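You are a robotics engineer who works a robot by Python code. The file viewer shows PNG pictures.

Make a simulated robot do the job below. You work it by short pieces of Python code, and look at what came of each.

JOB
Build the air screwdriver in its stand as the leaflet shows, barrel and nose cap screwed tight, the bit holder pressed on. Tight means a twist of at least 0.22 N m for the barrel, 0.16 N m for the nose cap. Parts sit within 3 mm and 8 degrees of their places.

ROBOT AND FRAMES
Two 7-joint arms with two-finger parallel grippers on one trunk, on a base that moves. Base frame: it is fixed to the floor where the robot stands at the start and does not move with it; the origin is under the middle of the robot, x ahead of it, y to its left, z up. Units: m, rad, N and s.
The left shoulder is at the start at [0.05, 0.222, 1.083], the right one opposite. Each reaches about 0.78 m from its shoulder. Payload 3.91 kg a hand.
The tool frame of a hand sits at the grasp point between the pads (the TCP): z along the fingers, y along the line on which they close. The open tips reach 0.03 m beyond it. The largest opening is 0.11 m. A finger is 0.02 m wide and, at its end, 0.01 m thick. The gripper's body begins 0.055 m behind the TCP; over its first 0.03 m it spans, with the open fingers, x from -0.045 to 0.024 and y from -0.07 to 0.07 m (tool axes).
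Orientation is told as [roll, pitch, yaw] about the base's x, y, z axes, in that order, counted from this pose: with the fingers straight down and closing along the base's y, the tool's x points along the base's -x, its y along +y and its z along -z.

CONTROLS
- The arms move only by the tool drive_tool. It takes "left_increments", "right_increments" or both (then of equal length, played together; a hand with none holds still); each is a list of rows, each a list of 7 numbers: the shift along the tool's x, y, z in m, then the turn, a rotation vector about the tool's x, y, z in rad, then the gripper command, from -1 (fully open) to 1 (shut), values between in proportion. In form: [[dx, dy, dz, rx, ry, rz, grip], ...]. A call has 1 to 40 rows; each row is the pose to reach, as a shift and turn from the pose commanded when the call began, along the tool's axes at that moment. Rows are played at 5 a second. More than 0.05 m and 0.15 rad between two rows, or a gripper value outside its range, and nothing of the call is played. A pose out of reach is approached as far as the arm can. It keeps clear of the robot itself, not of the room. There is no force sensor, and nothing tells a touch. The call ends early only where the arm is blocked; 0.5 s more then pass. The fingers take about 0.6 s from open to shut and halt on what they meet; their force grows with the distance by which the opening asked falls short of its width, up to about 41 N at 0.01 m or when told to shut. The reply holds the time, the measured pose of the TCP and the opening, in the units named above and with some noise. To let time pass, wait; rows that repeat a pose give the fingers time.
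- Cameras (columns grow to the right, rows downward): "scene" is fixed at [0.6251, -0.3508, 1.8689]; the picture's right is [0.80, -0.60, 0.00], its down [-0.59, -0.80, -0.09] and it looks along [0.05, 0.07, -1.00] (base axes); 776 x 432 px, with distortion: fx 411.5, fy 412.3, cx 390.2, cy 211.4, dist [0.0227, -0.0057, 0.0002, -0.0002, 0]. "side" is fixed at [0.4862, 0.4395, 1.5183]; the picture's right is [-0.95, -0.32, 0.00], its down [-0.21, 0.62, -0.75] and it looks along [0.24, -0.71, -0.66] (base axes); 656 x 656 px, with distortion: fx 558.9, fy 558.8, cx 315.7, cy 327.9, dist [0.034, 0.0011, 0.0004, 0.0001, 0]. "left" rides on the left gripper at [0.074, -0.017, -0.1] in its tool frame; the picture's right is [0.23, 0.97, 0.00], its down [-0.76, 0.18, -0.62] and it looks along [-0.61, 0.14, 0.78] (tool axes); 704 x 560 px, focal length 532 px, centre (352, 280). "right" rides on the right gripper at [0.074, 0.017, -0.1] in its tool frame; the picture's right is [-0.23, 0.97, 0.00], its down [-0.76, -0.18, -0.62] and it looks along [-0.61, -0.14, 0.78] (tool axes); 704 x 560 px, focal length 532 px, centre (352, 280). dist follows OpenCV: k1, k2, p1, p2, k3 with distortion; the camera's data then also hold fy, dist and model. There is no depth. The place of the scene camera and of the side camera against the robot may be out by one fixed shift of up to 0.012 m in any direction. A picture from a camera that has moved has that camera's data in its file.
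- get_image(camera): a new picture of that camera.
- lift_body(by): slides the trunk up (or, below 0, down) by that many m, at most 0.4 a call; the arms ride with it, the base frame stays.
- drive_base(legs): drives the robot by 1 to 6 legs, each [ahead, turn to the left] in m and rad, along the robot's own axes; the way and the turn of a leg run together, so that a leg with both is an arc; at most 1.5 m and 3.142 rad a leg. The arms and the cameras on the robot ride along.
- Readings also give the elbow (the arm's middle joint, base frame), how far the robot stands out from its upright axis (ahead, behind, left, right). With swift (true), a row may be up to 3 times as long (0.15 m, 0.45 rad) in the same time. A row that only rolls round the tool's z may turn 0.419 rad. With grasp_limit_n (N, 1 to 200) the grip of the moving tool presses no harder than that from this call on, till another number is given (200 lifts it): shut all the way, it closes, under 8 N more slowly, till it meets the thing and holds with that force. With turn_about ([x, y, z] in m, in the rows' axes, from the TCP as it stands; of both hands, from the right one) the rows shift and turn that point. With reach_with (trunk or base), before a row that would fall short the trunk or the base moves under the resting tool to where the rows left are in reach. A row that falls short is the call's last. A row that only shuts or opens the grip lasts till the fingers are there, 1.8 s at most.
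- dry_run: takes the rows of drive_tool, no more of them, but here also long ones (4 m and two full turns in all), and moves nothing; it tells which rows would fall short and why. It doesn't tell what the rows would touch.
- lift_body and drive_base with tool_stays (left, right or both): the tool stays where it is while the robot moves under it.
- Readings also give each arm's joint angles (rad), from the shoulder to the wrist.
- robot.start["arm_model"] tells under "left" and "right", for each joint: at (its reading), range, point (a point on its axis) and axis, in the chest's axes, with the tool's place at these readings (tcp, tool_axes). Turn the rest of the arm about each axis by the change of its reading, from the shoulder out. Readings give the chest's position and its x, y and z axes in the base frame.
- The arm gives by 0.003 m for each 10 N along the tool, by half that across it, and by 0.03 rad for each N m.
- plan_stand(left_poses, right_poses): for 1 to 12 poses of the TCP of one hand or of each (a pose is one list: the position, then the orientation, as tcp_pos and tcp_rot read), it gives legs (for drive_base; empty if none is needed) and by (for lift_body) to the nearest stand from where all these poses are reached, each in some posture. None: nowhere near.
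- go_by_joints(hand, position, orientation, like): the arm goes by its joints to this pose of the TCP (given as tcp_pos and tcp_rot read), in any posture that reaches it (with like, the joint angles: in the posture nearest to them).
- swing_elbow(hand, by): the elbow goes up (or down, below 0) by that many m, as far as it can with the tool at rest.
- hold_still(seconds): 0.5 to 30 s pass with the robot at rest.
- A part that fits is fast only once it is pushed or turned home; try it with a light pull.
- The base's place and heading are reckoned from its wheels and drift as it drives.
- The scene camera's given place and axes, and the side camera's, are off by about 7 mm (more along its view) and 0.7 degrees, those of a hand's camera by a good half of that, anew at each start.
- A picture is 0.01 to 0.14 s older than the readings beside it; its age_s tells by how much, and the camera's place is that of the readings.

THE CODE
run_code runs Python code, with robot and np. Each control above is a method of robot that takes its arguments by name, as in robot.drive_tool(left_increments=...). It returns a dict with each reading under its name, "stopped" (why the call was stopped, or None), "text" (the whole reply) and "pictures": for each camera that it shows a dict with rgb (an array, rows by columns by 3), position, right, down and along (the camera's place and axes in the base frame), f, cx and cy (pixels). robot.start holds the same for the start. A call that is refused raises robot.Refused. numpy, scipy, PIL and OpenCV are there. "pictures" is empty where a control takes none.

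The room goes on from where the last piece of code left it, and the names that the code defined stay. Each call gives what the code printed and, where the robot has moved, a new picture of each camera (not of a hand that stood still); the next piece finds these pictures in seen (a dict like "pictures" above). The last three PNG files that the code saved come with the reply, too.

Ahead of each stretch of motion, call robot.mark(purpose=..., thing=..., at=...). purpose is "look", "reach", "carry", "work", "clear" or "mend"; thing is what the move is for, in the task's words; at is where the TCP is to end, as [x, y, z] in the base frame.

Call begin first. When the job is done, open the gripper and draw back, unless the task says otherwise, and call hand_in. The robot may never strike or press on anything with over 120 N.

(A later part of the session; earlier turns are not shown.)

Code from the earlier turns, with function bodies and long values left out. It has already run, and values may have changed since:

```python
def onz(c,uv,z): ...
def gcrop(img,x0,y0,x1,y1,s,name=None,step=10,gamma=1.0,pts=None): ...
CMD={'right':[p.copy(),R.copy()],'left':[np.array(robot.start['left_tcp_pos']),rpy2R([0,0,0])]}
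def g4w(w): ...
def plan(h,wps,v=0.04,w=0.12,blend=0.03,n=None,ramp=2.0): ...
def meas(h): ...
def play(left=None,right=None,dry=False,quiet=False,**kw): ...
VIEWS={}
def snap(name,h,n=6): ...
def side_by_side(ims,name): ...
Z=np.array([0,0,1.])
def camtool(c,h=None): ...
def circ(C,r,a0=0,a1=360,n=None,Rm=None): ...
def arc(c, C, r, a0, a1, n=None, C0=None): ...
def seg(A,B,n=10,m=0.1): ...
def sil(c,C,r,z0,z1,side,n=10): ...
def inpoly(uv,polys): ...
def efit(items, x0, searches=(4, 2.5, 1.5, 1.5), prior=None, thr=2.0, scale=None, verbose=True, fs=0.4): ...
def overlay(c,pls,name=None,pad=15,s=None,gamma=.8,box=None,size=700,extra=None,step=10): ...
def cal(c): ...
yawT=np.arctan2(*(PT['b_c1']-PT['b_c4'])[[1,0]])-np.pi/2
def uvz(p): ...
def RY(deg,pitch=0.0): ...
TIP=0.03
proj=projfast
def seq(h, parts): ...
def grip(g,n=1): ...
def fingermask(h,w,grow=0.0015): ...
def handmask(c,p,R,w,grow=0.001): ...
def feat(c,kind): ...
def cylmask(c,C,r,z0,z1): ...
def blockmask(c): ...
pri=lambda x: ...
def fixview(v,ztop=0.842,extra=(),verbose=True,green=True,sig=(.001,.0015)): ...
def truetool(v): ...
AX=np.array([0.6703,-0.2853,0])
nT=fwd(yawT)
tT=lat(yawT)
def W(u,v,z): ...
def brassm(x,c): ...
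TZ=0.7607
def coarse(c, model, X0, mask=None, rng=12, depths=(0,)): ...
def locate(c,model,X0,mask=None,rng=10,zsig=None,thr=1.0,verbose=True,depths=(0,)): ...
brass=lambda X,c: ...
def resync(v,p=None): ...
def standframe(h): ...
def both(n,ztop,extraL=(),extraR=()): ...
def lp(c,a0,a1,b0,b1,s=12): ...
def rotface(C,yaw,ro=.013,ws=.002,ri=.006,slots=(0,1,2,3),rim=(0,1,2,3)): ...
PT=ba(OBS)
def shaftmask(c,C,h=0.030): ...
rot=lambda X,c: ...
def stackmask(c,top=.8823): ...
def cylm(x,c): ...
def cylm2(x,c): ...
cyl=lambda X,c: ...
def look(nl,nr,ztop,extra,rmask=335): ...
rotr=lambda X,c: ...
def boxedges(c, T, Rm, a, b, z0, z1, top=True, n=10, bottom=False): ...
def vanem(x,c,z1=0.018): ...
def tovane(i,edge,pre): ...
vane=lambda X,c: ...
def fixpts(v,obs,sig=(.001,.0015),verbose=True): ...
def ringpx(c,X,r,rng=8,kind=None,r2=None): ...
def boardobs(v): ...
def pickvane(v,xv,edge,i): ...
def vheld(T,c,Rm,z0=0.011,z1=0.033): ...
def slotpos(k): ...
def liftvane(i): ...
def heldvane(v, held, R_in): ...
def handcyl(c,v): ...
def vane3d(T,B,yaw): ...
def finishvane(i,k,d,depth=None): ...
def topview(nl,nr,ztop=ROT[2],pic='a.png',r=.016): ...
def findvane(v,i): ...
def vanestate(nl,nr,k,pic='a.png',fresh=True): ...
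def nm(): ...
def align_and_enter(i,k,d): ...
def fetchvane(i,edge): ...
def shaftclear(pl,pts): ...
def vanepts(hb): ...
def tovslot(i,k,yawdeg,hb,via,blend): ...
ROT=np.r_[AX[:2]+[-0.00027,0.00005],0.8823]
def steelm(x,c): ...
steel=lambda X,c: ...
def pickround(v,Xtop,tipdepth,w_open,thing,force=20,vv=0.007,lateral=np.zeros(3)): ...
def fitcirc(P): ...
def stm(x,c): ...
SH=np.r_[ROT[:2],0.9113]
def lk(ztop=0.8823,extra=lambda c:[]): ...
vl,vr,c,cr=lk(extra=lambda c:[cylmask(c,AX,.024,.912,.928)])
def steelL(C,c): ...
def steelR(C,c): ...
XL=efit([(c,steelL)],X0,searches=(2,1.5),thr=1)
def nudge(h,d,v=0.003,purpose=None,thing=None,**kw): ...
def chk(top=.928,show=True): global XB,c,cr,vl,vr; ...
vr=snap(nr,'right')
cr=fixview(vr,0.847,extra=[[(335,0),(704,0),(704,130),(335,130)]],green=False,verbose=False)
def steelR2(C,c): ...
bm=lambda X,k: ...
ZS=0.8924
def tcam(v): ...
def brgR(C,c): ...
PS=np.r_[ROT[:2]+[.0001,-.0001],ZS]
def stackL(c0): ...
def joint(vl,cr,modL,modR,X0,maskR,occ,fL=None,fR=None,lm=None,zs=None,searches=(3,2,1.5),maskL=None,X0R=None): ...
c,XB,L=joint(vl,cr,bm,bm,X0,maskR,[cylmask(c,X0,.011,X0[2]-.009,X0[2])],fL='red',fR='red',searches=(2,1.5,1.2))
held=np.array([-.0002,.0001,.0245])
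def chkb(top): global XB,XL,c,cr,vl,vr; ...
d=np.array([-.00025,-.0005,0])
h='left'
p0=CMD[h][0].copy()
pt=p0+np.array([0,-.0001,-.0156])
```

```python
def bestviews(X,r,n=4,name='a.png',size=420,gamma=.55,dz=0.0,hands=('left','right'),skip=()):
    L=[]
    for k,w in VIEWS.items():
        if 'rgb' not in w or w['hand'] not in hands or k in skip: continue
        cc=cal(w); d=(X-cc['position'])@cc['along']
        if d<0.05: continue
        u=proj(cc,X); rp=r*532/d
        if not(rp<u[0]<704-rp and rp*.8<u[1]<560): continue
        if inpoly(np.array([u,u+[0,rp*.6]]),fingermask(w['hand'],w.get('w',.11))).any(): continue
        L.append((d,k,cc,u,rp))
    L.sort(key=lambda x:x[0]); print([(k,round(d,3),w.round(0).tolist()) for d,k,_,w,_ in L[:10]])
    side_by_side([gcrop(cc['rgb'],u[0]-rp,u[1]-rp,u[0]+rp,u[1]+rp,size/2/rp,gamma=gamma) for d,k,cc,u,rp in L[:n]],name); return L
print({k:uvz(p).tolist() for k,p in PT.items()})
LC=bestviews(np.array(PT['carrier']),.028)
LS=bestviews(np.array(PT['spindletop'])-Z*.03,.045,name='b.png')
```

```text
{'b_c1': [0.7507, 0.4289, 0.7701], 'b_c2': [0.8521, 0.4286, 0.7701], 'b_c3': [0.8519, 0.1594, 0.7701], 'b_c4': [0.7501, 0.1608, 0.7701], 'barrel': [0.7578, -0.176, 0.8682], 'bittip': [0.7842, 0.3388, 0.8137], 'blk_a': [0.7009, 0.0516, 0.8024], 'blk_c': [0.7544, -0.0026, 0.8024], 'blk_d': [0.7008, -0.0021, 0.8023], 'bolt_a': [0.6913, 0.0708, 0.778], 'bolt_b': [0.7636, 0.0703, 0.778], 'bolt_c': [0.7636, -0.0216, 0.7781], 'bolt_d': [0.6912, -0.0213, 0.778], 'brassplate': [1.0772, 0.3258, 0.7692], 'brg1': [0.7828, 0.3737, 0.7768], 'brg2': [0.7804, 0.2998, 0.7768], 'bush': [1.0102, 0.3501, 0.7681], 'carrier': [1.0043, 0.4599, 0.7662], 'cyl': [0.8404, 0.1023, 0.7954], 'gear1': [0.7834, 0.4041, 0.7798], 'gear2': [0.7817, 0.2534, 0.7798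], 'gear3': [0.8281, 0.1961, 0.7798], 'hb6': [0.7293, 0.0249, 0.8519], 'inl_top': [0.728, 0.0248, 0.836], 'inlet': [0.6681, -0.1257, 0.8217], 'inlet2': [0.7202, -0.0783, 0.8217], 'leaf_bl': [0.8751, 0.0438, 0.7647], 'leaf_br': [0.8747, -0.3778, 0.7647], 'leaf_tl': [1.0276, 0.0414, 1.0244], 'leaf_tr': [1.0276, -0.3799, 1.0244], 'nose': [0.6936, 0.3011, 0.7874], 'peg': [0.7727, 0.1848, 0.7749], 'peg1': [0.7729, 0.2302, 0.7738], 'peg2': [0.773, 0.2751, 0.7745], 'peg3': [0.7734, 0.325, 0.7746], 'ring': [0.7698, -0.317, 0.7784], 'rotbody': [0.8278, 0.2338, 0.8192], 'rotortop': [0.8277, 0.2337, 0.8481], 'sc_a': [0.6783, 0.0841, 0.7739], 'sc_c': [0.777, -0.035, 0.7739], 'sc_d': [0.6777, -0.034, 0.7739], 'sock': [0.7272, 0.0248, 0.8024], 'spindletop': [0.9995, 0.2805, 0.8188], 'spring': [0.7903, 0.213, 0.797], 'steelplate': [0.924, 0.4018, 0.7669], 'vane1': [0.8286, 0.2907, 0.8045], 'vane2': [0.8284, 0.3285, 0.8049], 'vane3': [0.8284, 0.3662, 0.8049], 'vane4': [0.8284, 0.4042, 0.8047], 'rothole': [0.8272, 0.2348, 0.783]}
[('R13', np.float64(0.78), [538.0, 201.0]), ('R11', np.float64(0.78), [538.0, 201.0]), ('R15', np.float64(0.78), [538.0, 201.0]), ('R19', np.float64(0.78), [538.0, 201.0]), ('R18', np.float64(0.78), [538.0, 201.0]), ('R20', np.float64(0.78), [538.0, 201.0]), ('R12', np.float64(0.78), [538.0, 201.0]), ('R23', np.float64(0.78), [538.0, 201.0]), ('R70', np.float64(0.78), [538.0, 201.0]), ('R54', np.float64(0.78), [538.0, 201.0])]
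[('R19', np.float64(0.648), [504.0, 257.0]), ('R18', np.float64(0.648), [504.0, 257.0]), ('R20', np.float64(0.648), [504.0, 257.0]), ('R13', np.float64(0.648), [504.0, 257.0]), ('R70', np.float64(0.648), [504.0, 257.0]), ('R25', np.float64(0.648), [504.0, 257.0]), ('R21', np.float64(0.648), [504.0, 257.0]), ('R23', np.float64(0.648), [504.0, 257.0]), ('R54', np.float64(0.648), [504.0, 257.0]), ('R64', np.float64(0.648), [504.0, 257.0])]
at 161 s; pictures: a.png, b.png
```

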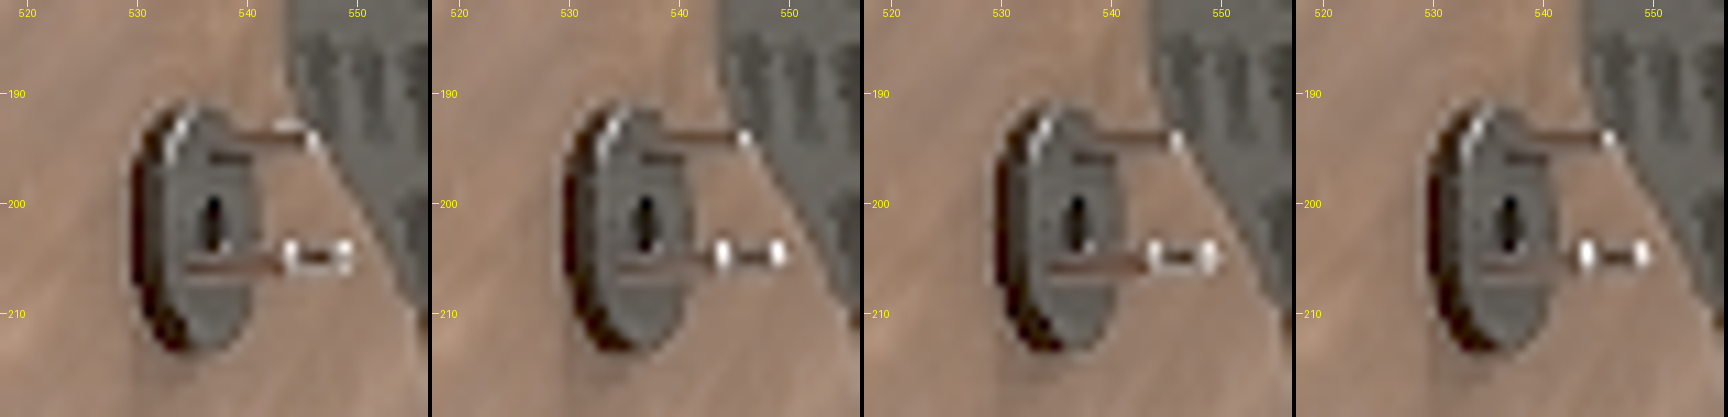

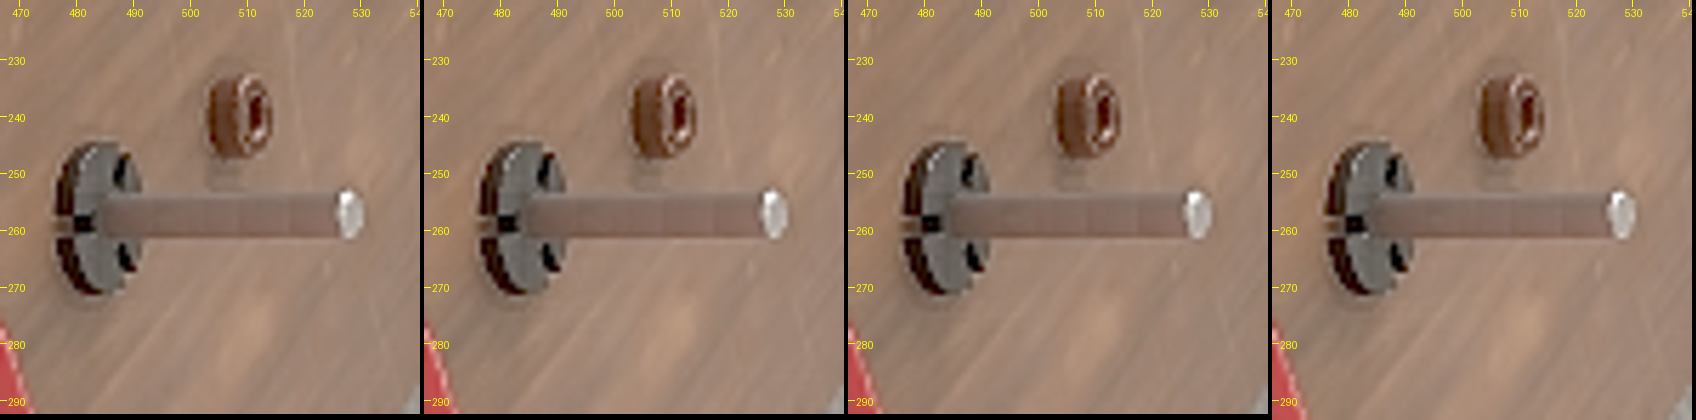

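```python
C0=np.array(PT['carrier']); cc=cr
uc=np.array([536.8,201.8]); Cc=onz(cc,uc,0.7657); print('centre',uvz(Cc))
pins=[(546,194),(543.9,205),(549,205)]
for z in (0.780,0.781,0.782,0.783):
    P=np.array([onz(cc,np.array(u,float),z) for u in pins]); m=P.mean(0); d=P-m
    print(z,uvz(m),[(round(np.degrees(np.arctan2(q@tT,q@nT))),round(np.linalg.norm(q)*1000,1)) for q in d])
print(robot.start['arm_model']['left'].keys() if isinstance(robot.start['arm_model']['left'],dict) else type(robot.start['arm_model']['left']))
h='left'; p0=CMD[h][0].copy()
for yw,pi in [(20,0),(41,0),(60,0),(41,-.1)]:
    R1=RY(yw,pi); pg=np.r_[C0[:2],TZ+.001+TIP]
    pl=plan(h,[(p0+Z*.04,),(pg+Z*.08,R1),(pg,R1)],v=0.04)
    print(yw,pi,end=' '); play(left=pl,dry=True)
gcrop(cr['rgb'],515,180,560,225,12,'a.png',gamma=.6)
```

```text
centre [1.0037 0.4572 0.7657]
0.78 [1.0039 0.4563 0.78  ] [(158, np.float64(10.5)), (-85, np.float64(10.8)), (37, np.float64(11.1))]
0.781 [1.0029 0.4539 0.781 ] [(158, np.float64(10.5)), (-85, np.float64(10.7)), (37, np.float64(11.1))]
0.782 [1.0019 0.4515 0.782 ] [(158, np.float64(10.5)), (-85, np.float64(10.7)), (37, np.float64(11.1))]
0.783 [1.0009 0.4491 0.783 ] [(158, np.float64(10.4)), (-85, np.float64(10.7)), (37, np.float64(11.0))]
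dict_keys(['at', 'range', 'point', 'axis', 'slides', 'tcp', 'tool_axes'])
20 0 18 rows; every row is in reach
41 0 18 rows; every row is in reach
60 0 18 rows; every row is in reach
41 -0.1 18 rows; every row is in reach
at 161 s; pictures: scene, side, a.png
```

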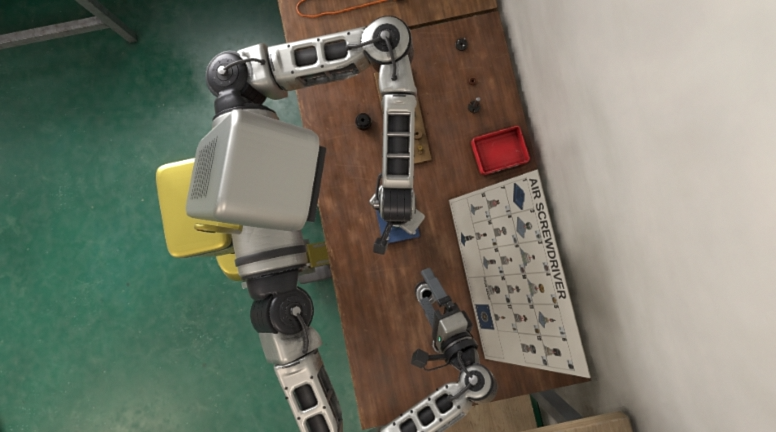

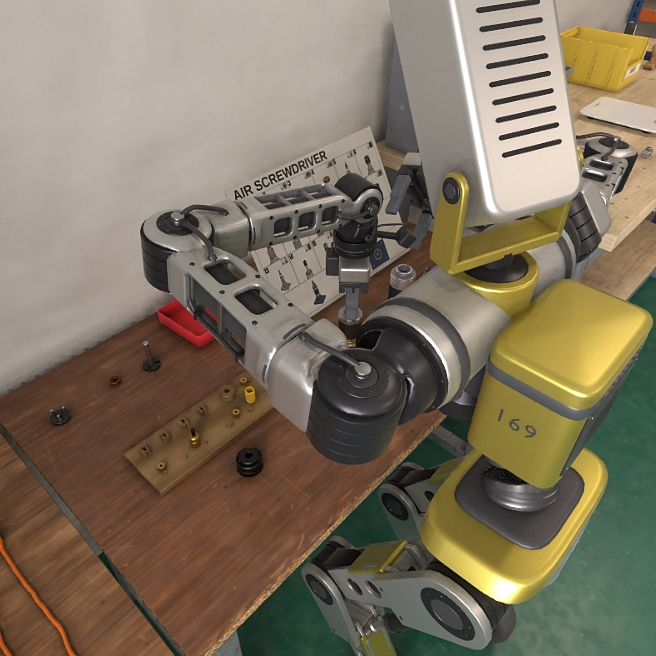

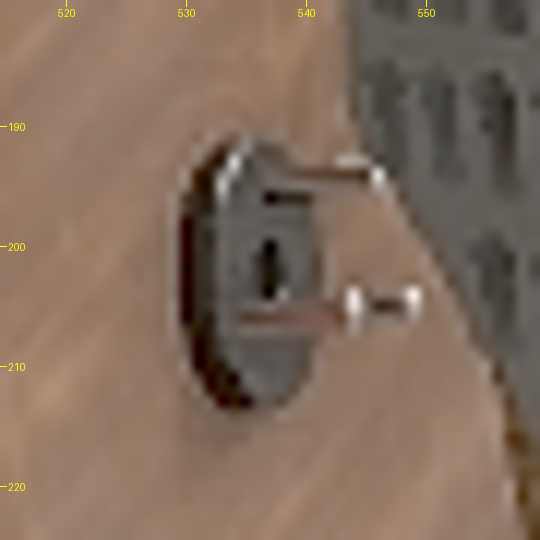

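```python
h='left'; p0=CMD[h][0].copy(); R1=RY(22); C0=W(1.004,0.4585,0.7657)
ph=C0+Z*(0.016+TIP)
pl=seq(h,[grip(g4w(0.030),2),dict(wps=[(p0+Z*0.04,),(ph+Z*0.075+(p0-ph)*np.array([.15,.15,0]),R1,g4w(0.046)),(ph+Z*0.025,R1,g4w(0.046)),(ph,R1,g4w(0.046))],v=[0.02,0.045,0.03,0.014],blend=0.02)])
print(len(pl))
robot.mark(purpose='clear',thing='second bearing',at=(p0+Z*0.04).tolist())
r=play(left=pl[:2])
robot.mark(purpose='reach',thing='planet carrier',at=ph.tolist())
r=play(left=pl[2:])
def rlook():
    global vr,cr
    vr=snap(nm()[1],'right'); cr=fixview(vr,0.847,extra=[[(335,0),(704,0),(704,130),(335,130)]],green=False,verbose=False); return cr
v=snap(nm()[0],'left'); c=cal(v); cr=rlook()
X=efit([(feat(cr,'red'),bm,[shaftmask(cr,np.r_[ROT[:2],.897],.015)])],np.r_[ROT[:2],0.8974],searches=(2,1.5),thr=1,prior=lambda x:[(x[:2]-ROT[:2])@tT[:2]/0.0001*0.4]); print((X-SH)*1000)
overlay(cr,bm(X,cr)+steelR2(PS,cr)+[circ(SH,.004)],'a.png',gamma=.7)
U=proj(c,C0); gcrop(c['rgb'],U[0]-90,U[1]-80,U[0]+90,U[1]+80,5,'b.png',gamma=.55)
```

```text
21
t 161.9 rows 2 chest [0.4302, -0.0916, 1.0965]
left p [ 0.6677 -0.2852  0.9222] err mm [-2.2  0.4 -0.6] rot err [ 0.0043  0.0033 -0.0002] w 0.0299 q [1.71, 0.02, -1.63, 1.83, -1.45, 1.48, -0.62]
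t 166.1 rows 19 chest [0.4287, -0.0921, 1.0987]
left p [ 1.0997 -0.0083  0.812 ] err mm [-4.   0.6  0.3] rot err [-0.0019  0.0011  0.0005] w 0.046 q [1.42, 0.66, -1.64, 0.85, -1.55, 1.37, -2.58]
n [49] of [64] med 0.31 x [0.6702, -0.2853, 0.8976] sd mm [0.08, 0.09, 0.1]
[  0.1203385   -0.05083641 -13.7093506 ]
at 166 s; pictures: scene, left, side, a.png, b.png
```

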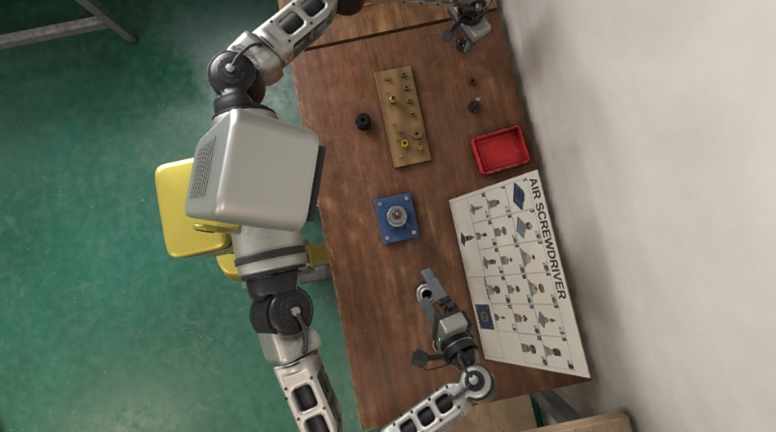

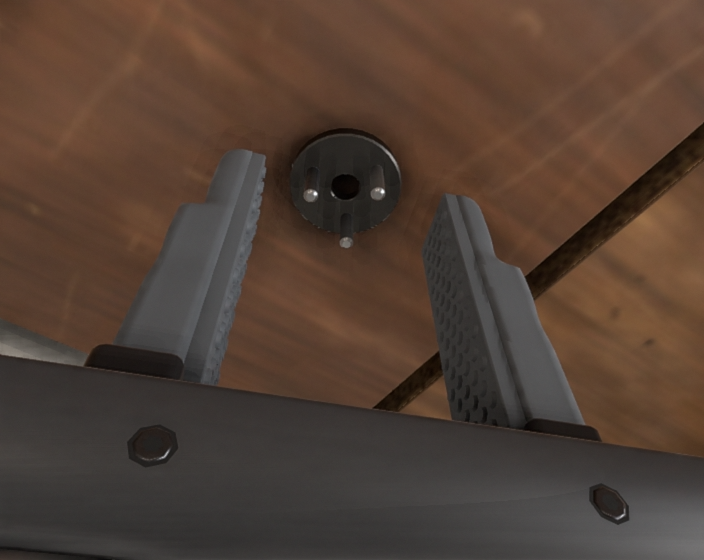

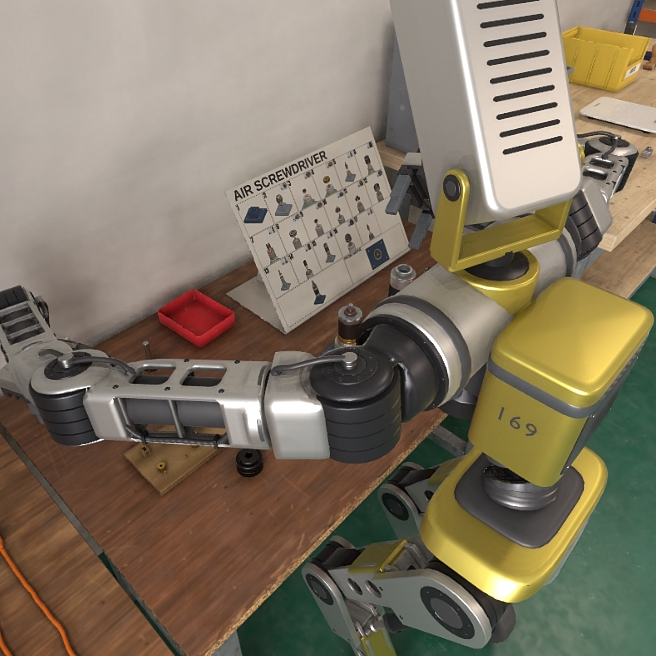

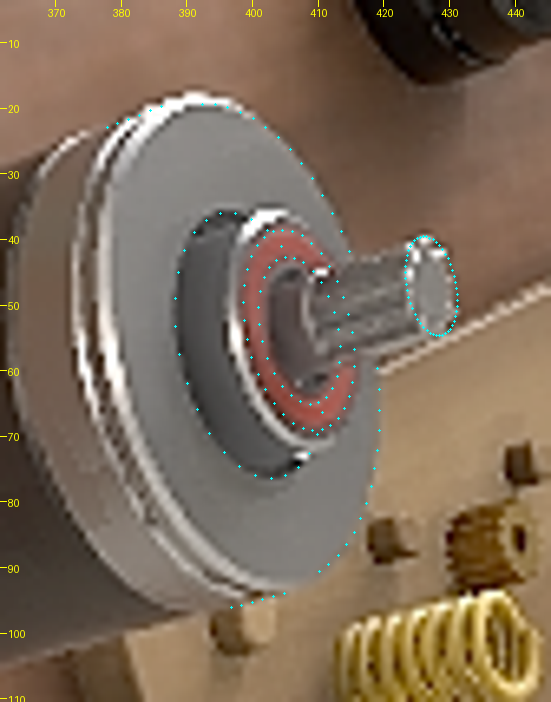

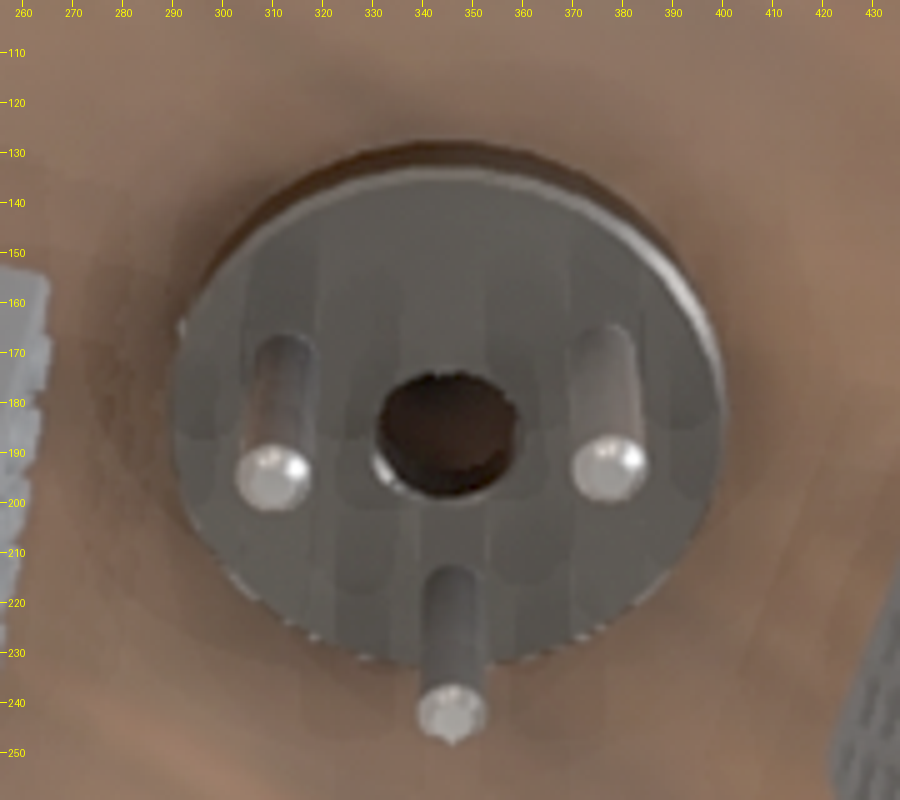

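```python
print('cmd',CMD['left'][0],'meas',meas('left')[0],'cam',camtool(v)[0])
def pinsat(C,ph,rp,hp): return [np.array(C[:3])+[rp*np.cos(ph+k*2*np.pi/3),rp*np.sin(ph+k*2*np.pi/3),hp] for k in range(3)]
def carm(x,c):
    C=np.array(x[:3]); ph,rt,ro,t,rp,hp,rq=x[3:10]
    return [arc(c,C,rt,-60,60),arc(c,C,rt+.0002,110,165),arc(c,C,rt+.0002,195,250),arc(c,C-Z*t,ro,-55,55),arc(c,C-Z*.0006,ro,-50,50)]+[circ(P,rq,n=14) for P in pinsat(C,ph,rp,hp)]
Xi=onz(c,np.array([345,186.]),TZ+.004)
Pp=np.array([onz(c,np.array(u),TZ+.0175) for u in[(310,195.),(377.3,193),(345.8,242.2)]]); d=Pp-Pp.mean(0); print((Pp.mean(0)-Xi)*1000,np.linalg.norm(d,axis=1)*1000,np.degrees(np.arctan2(d@tT,d@nT)))
x0=np.r_[Xi,np.arctan2(d[2,1],d[2,0]),.0159,.0165,.004,.0108,.0135,.002]
x=efit([(c,carm)],x0,searches=(2,1.5,1.2),thr=1,prior=lambda x:[(x[2]-x[6]-TZ)*1e5],scale=np.r_[[1e-3]*3,.05,[1e-3]*6])
CARP=x[4:].copy(); XC=x[:4].copy(); print('azimuth',np.degrees(x[3]-yawT),uvz(x[:3]))
pt_,Rt_=truetool(v); print('in tool',Rt_.T@(x[:3]-pt_)*1000)
im1=overlay(c,carm(x,c)+[circ(x[:3],.0048)],gamma=.55)
tips=[seg(pt_+Rt_@np.array([-.01,s*(.023+e),.03]),pt_+Rt_@np.array([.01,s*(.023+e),.03]),6,0) for s in(-1,1) for e in(0,.01)]
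side_by_side([im1,overlay(cr,carm(x,cr)+tips,gamma=.6,pad=12)],'a.png')
```

```text
cmd [ 1.1037027  -0.00886514  0.8117    ] meas [ 1.0997 -0.0083  0.812 ] cam [ 1.10309633 -0.0086735   0.81125076]
[4.89665489e-01 2.02481318e-03 1.35000000e+01] [10.68580491 10.6997232  10.69330723] [-82.81009691 157.19322191  37.12697924]
n [101] of [102] med 0.12 x [1.1063, -0.009, 0.7648, 0.2116, 0.0162, 0.0169, 0.0041, 0.0106, 0.0138, 0.002] sd mm [0.08, 0.03, 0.13, 2.85, 0.04, 0.06, 0.13, 0.03, 0.08, 0.02]
azimuth 37.13160436851379 [1.0064 0.4594 0.7648]
in tool [-3.29394806 -0.16161932 46.46229487]
at 166 s; pictures: a.png
```

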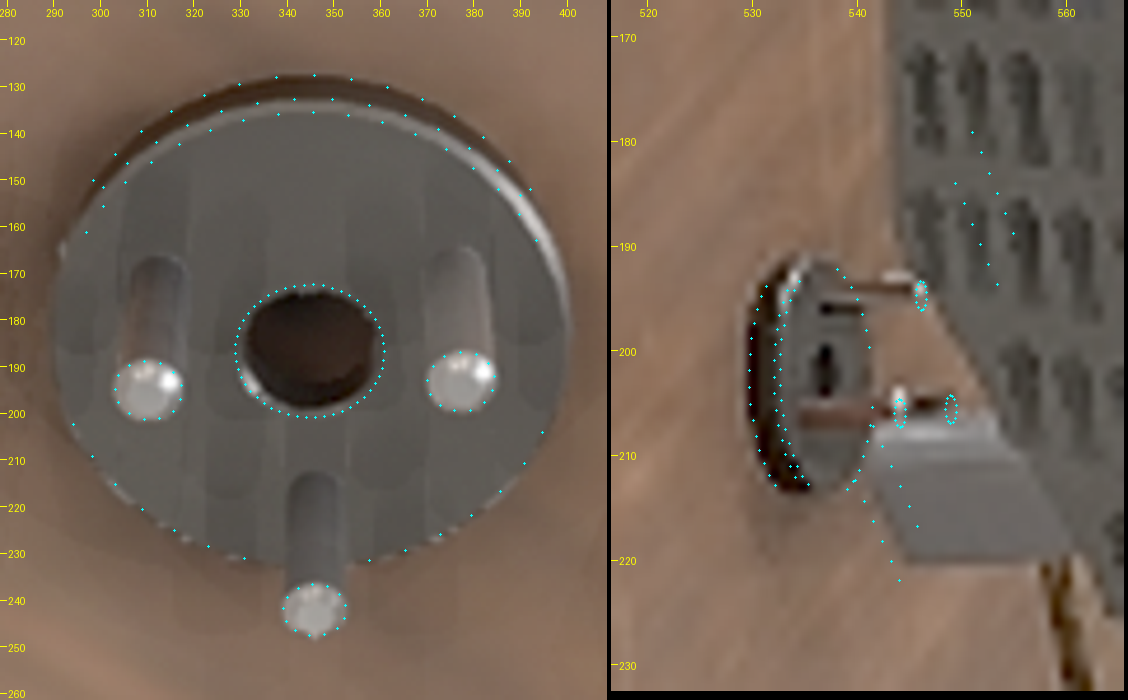

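```python
dd=x[:3]-c['position']; Xt=x[:3]+dd*0.005; CARP=CARP*1.005
r=pickround(v,Xt,0.0033,0.042,'planet carrier',force=15)
v=snap(nm()[0],'left'); c=cal(v); mL=fingermask('left',v['w']); cr=rlook()
carf=lambda x,c: carm(np.r_[x[:4],CARP],c)
pt_,Rt_=truetool(v); X0=coarse(c,lambda X,k:carf(np.r_[X,XC[3]],k),pt_+Rt_@np.array([0,0,.0267]),mL,rng=8)
x=efit([(c,carf,mL)],np.r_[X0,XC[3]],searches=(2,1.5,1.2),thr=1,scale=[1e-3]*3+[.05])
held=Rt_.T@(x[:3]-pt_); print('held',held*1000,'az',np.degrees(x[3]-yawT),'cam',pt_)
tips=[seg(pt_+Rt_@np.array([-.01,s*(v['w']/2+e),.03]),pt_+Rt_@np.array([.01,s*(v['w']/2+e),.03]),6,0) for s in(-1,1) for e in(0,.01)]
side_by_side([overlay(c,carf(x,c),gamma=.55,pad=30),overlay(cr,carf(x,cr)+tips,gamma=.6,pad=12)],'a.png')
```

```text
shift [  3.6  -0.3 -20.5]
t 168.6 rows 7 chest [0.4286, -0.0921, 1.0987]
left p [ 1.1046 -0.0087  0.7915] err mm [-2.1  0.3  0.7] rot err [-0.001   0.0001  0.0024] w 0.033 q [1.38, 0.62, -1.64, 0.77, -1.55, 1.33, -2.62]
n [96] of [102] med 0.18 x [1.1049, -0.009, 0.7664, 0.2106] sd mm [0.08, 0.03, 0.14, 3.16]
held [-0.24522471 -0.05262741 25.80376868] az 37.06886196628618 cam [ 1.10472139 -0.00894617  0.79219877]
at 169 s; pictures: scene, left, side, a.png
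```

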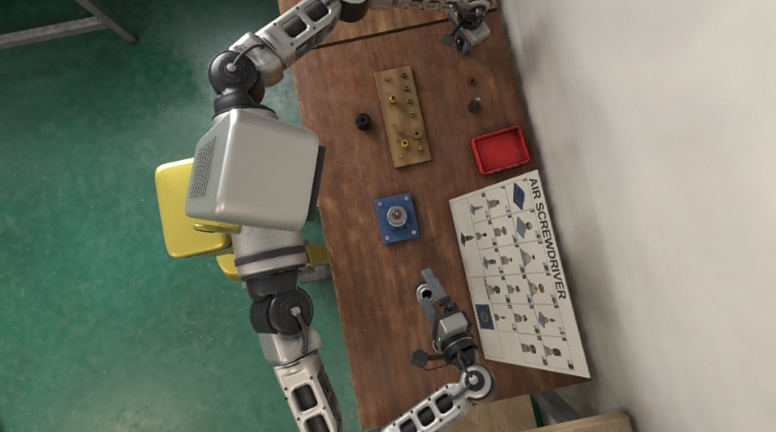

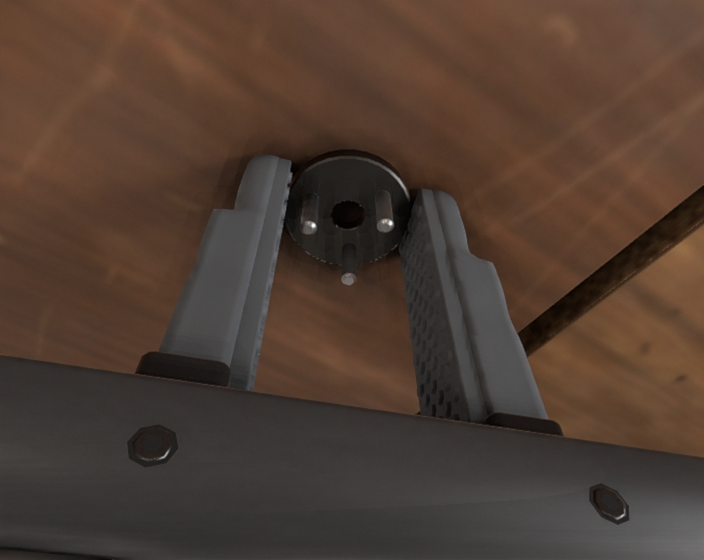

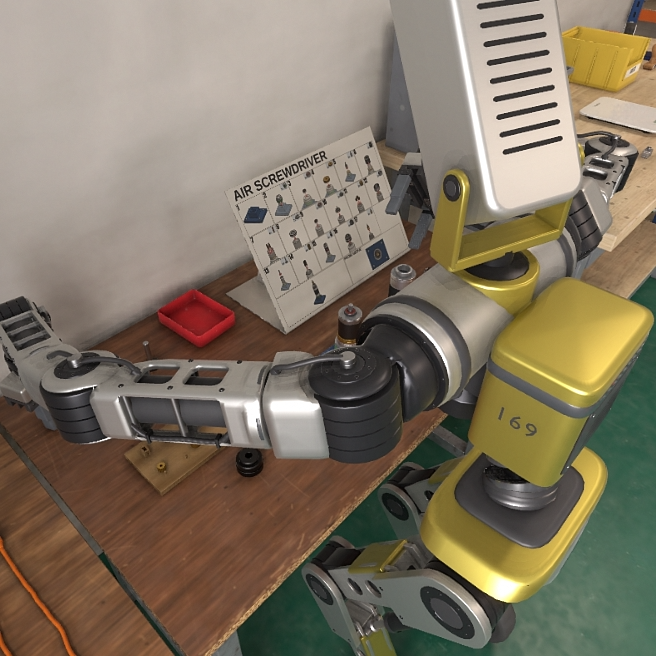

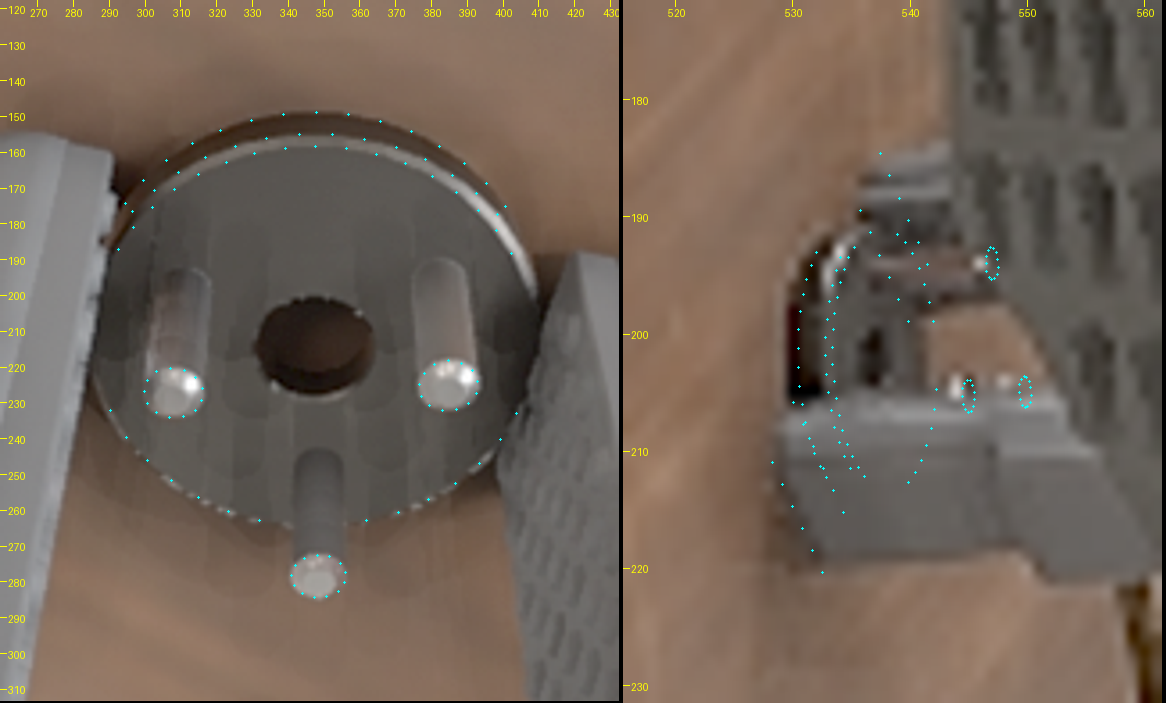

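```python
CT=0.0041; standframe('left'); h='left'; p0,R0=CMD[h]; R1=RY(14.9)
pt=SH+Z*(0.0045+CT)-R1@held
pl=plan(h,[(p0+Z*0.07,),(pt+Z*0.03+(p0-pt)*np.array([.2,.2,0]),R1),(pt+Z*0.012,R1),(pt,R1)],v=[0.025,0.045,0.03,0.008],blend=0.03)
print(len(pl),pt)
robot.mark(purpose='carry',thing='planet carrier',at=pt.tolist())
r=play(left=pl)
PH0=yawT+np.radians(30)
def carR(x,c):
    C=np.array(x[:3]); rt,ro,t,rp,hp,rq=CARP; P=pinsat(C,x[3],rp,hp)
    return [arc(c,C-Z*t,ro,-88,88),arc(c,C,rt+.0002,95,160),arc(c,C,rt+.0002,200,265)]+[sil(c,p,rq,C[2]+.003,p[2]-.002,s,6) for p in P for s in(1,-1)]
def joint2(vl,cr,modL,modR,X0,maskR,occ,**kw):
    return joint(vl,cr,modL,modR,X0,maskR,occ,**kw)
def chkc(top,ph=PH0):
    global vl,vr,c,cr,XB,XL
    vl,vr,c,cr=lk(ZS,extra=lambda c:[cylmask(c,AX,.019,top-.008,top+.016)])
    pt_,Rt_=truetool(vl); X0=pt_+Rt_@held; occ=[cylmask(c,X0,.018,X0[2]-.005,X0[2]+.001),shaftmask(c,ROT),cylmask(c,ROT,.0105,ZS,.898)]
    c,XL,L=joint(vl,cr,carf,None,np.r_[X0,ph],None,occ)
    pt_,Rt_=truetool(vl); hm=handmask(cr,pt_,Rt_,vl['w'],grow=.0015)
    c,XB,L=joint(vl,cr,carf,carR,XL,hm,occ,searches=(2,1.5,1.2)); print('az',np.degrees(XB[3]-yawT))
    side_by_side([overlay(c,L+carf(XB,c)+[circ(SH,.004)],gamma=.6,size=800),overlay(cr,carR(XB,cr)+[circ(SH,.004)],gamma=.6)],'a.png')
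chkc(.920)
```

```text
20 [ 0.66979781 -0.28515516  0.94570377]
t 172.9 rows 20 chest [0.4286, -0.0918, 1.0981]
left p [ 0.6689 -0.285   0.9457] err mm [-0.9  0.2 -0. ] rot err [0.0033 0.0014 0.0024] w 0.033 q [1.74, 0.02, -1.59, 1.82, -1.4, 1.51, -1.09]
fix left [-0.1 -0.2 -1.6 -0.5  0.1  1.2] n [37, 36] true-cmd [ 1.1  -0.48 -0.86] [1.6 2.1 2.9]
n [37, 36, 96, 96] of [72, 72, 118, 102] med 0.25 x [-0.0003, -0.0001, -0.0015, -0.0008, -0.0004, 0.0011, 0.6709, -0.2857, 0.9192, 0.091] sd mm [0.09, 0.1, 0.14, 0.36, 0.38, 0.68, 0.09, 0.05, 0.19, 2.94]
X-SH [ 0.89 -0.42  7.86] in tool [-0.27 -0.08 25.79] true-cmd [ 0.91 -0.42 -0.75]
n [37, 36, 96, 96, 11] of [72, 72, 118, 102, 79] med 0.23 x [-0.0003, -0.0, -0.0014, -0.001, -0.0004, 0.0011, 0.6709, -0.2856, 0.9193, 0.0909] sd mm [0.08, 0.1, 0.12, 0.36, 0.36, 0.68, 0.07, 0.04, 0.13, 2.93]
X-SH [ 0.83 -0.39  8.03] in tool [-0.21 -0.08 25.7 ] true-cmd [ 0.9  -0.39 -0.67]
az 30.21214245604693
at 173 s; pictures: scene, left, side, a.png
```

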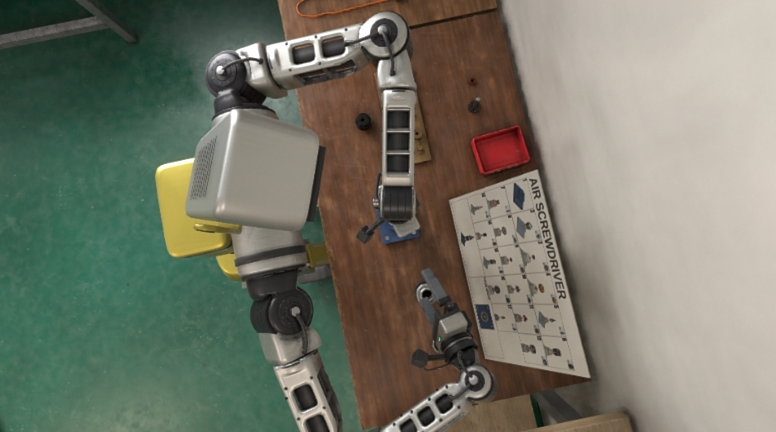

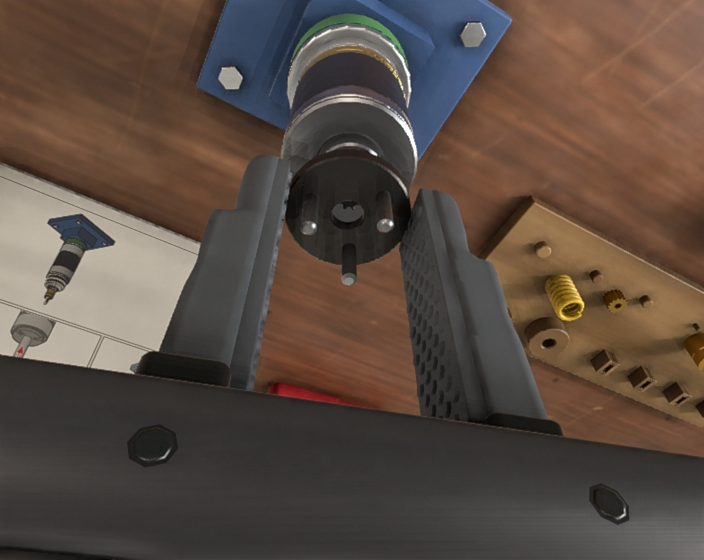

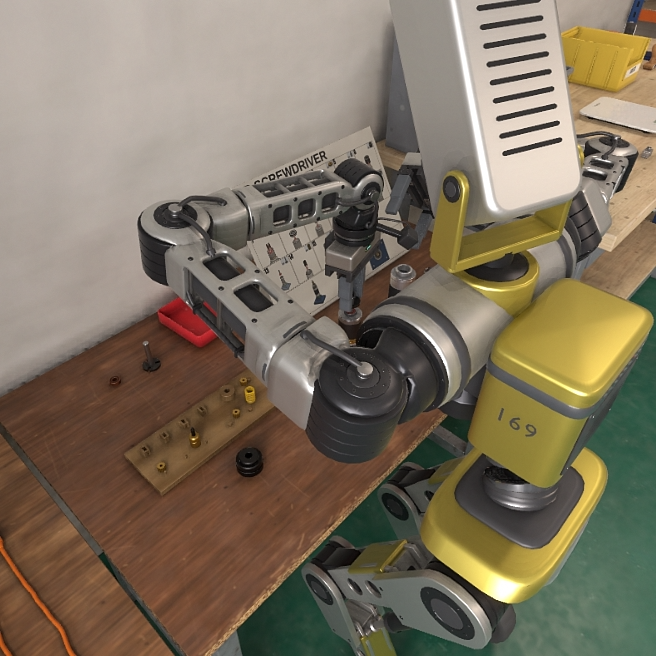

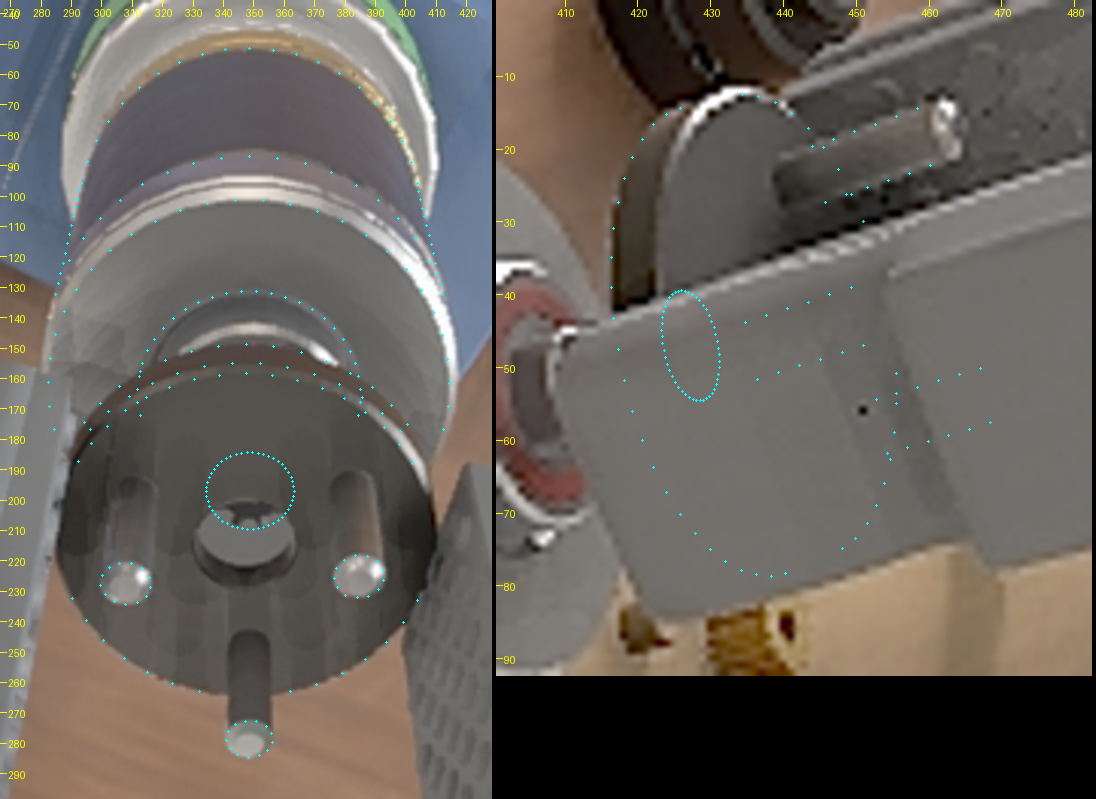

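```python
r=nudge('left',[-.00075,.00035,-.0026],v=0.002,purpose='carry',thing='planet carrier')
chkc(.917)
```

```text
t 173.7 rows 3 chest [0.4285, -0.0918, 1.0981]
left p [ 0.6678 -0.2837  0.9431] err mm [-1.2  1.1 -0. ] rot err [0.0013 0.0018 0.0024] w 0.033 q [1.74, 0.02, -1.6, 1.83, -1.41, 1.51, -1.08]
fix left [-0.2 -0.2  1.1 -0.4  0.1  1. ] n [38, 36] true-cmd [ 0.61 -0.3  -0.13] [2.5 1.6 2.9]
n [38, 36, 95, 99] of [72, 72, 118, 102] med 0.25 x [-0.0004, 0.0004, 0.0012, -0.0023, -0.0002, 0.0008, 0.6697, -0.2849, 0.9173, 0.0912] sd mm [0.09, 0.1, 0.14, 0.36, 0.39, 0.68, 0.09, 0.04, 0.18, 2.86]
X-SH [-0.3   0.38  5.99] in tool [-0.26 -0.08 25.79] true-cmd [ 0.47  0.04 -0.02]
n [38, 36, 94, 99, 10] of [72, 72, 118, 102, 79] med 0.24 x [-0.0004, 0.0004, 0.0012, -0.0025, -0.0001, 0.0008, 0.6698, -0.2848, 0.9173, 0.0912] sd mm [0.08, 0.1, 0.11, 0.36, 0.36, 0.67, 0.07, 0.04, 0.13, 2.85]
X-SH [-0.26  0.41  5.97] in tool [-0.27 -0.07 25.8 ] true-cmd [ 0.5   0.07 -0.03]
az 30.22845121987918
at 174 s; pictures: scene, side, a.png
```

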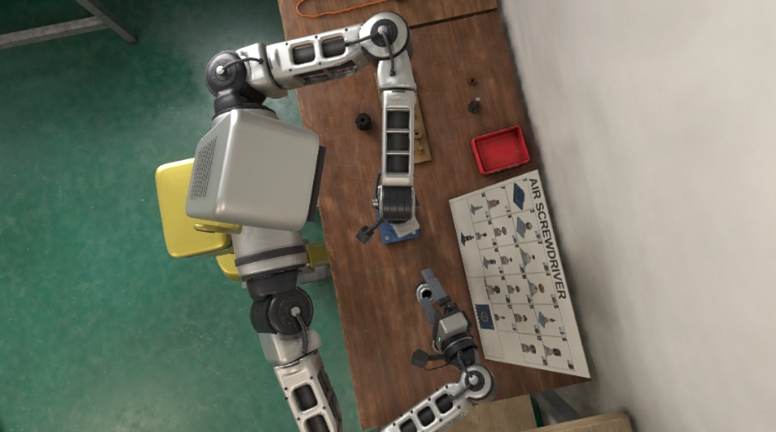

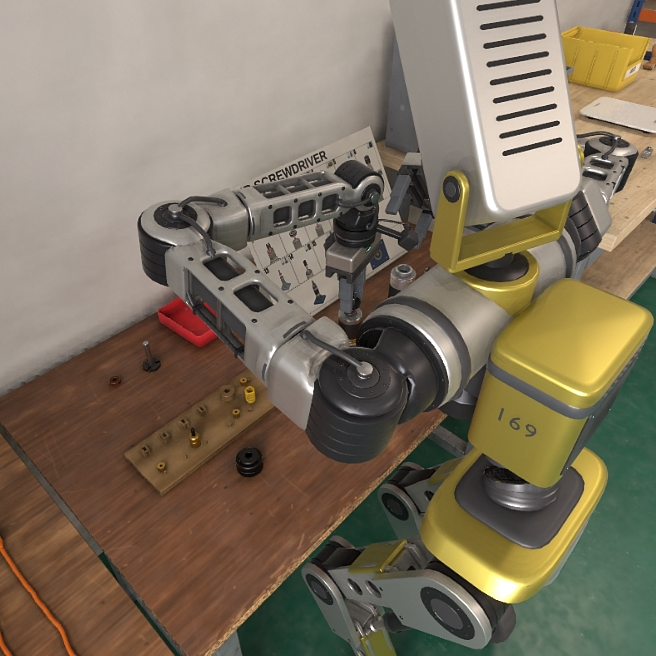

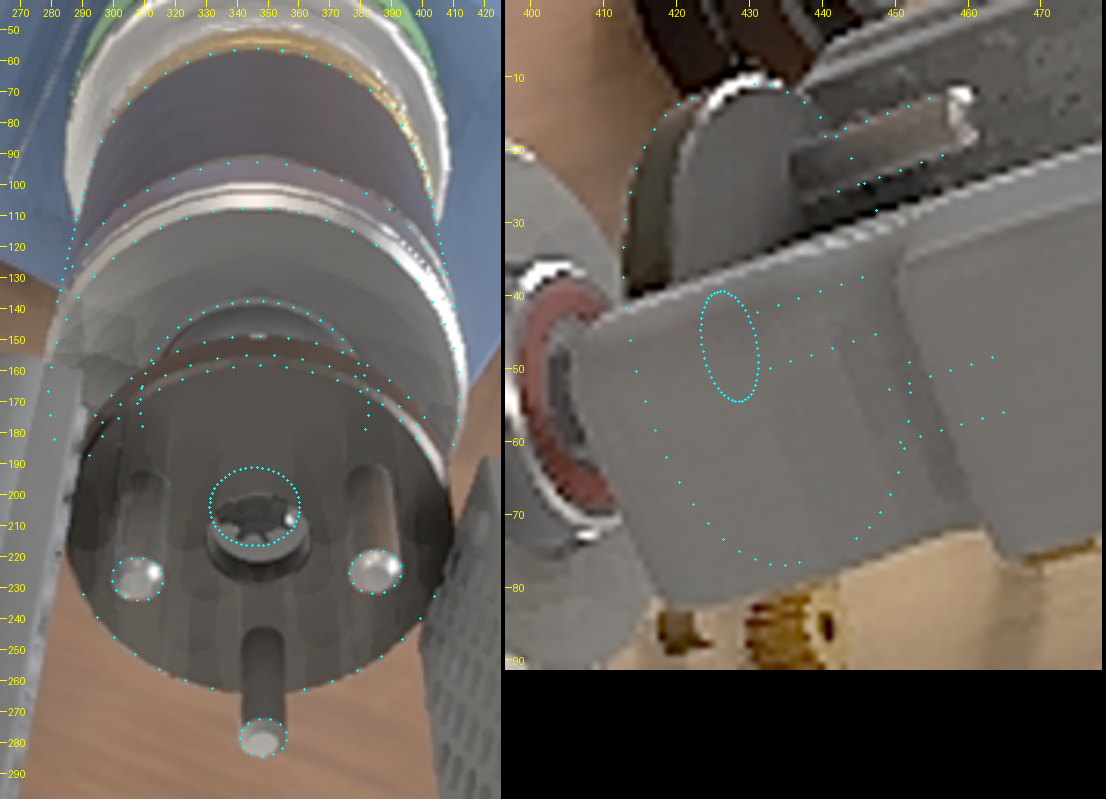

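```python
def enter(d,dz,thing,h='left',v2=.002):
    p0=CMD[h][0].copy(); d=np.r_[d[:2],0]; pt=p0+d-Z*dz
    robot.mark(purpose='carry',thing=thing,at=pt.tolist())
    return play(**{h:plan(h,[(p0+d-Z*.001,),(pt,)],v=[.001,v2],blend=.0003,ramp=1)})
r=enter([.0003,-.0004],.006,'planet carrier')
chkc(.911)
```

```text
t 174.9 rows 5 chest [0.4286, -0.0918, 1.0981]
left p [ 0.6676 -0.2836  0.9364] err mm [-1.7  1.6 -0.7] rot err [0.0033 0.0014 0.0024] w 0.033 q [1.73, 0.02, -1.61, 1.83, -1.42, 1.5, -1.08]
fix left [ 0.3 -1.3 -1.5 -0.8 -0.   0.4] n [38, 36] true-cmd [ 0.25  0.22 -0.57] [2.5 1.5 2.1]
n [38, 36, 78, 99] of [72, 72, 118, 102] med 0.24 x [0.0003, -0.001, -0.0012, -0.002, 0.0005, 0.0003, 0.6697, -0.2849, 0.911, 0.0905] sd mm [0.08, 0.09, 0.14, 0.37, 0.37, 0.57, 0.09, 0.04, 0.18, 2.84]
X-SH [-0.29  0.37 -0.31] in tool [-0.24 -0.08 25.76] true-cmd [ 0.22  0.42 -0.35]
n [38, 36, 76, 99, 11] of [72, 72, 118, 102, 79] med 0.23 x [0.0003, -0.001, -0.0013, -0.002, 0.0004, 0.0003, 0.6698, -0.2849, 0.9108, 0.0906] sd mm [0.08, 0.09, 0.11, 0.36, 0.36, 0.56, 0.08, 0.04, 0.14, 2.83]
X-SH [-0.21  0.38 -0.52] in tool [-0.29 -0.08 25.85] true-cmd [ 0.25  0.42 -0.47]
az 30.193449533980345
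at 175 s; pictures: scene, left, side, a.png
```

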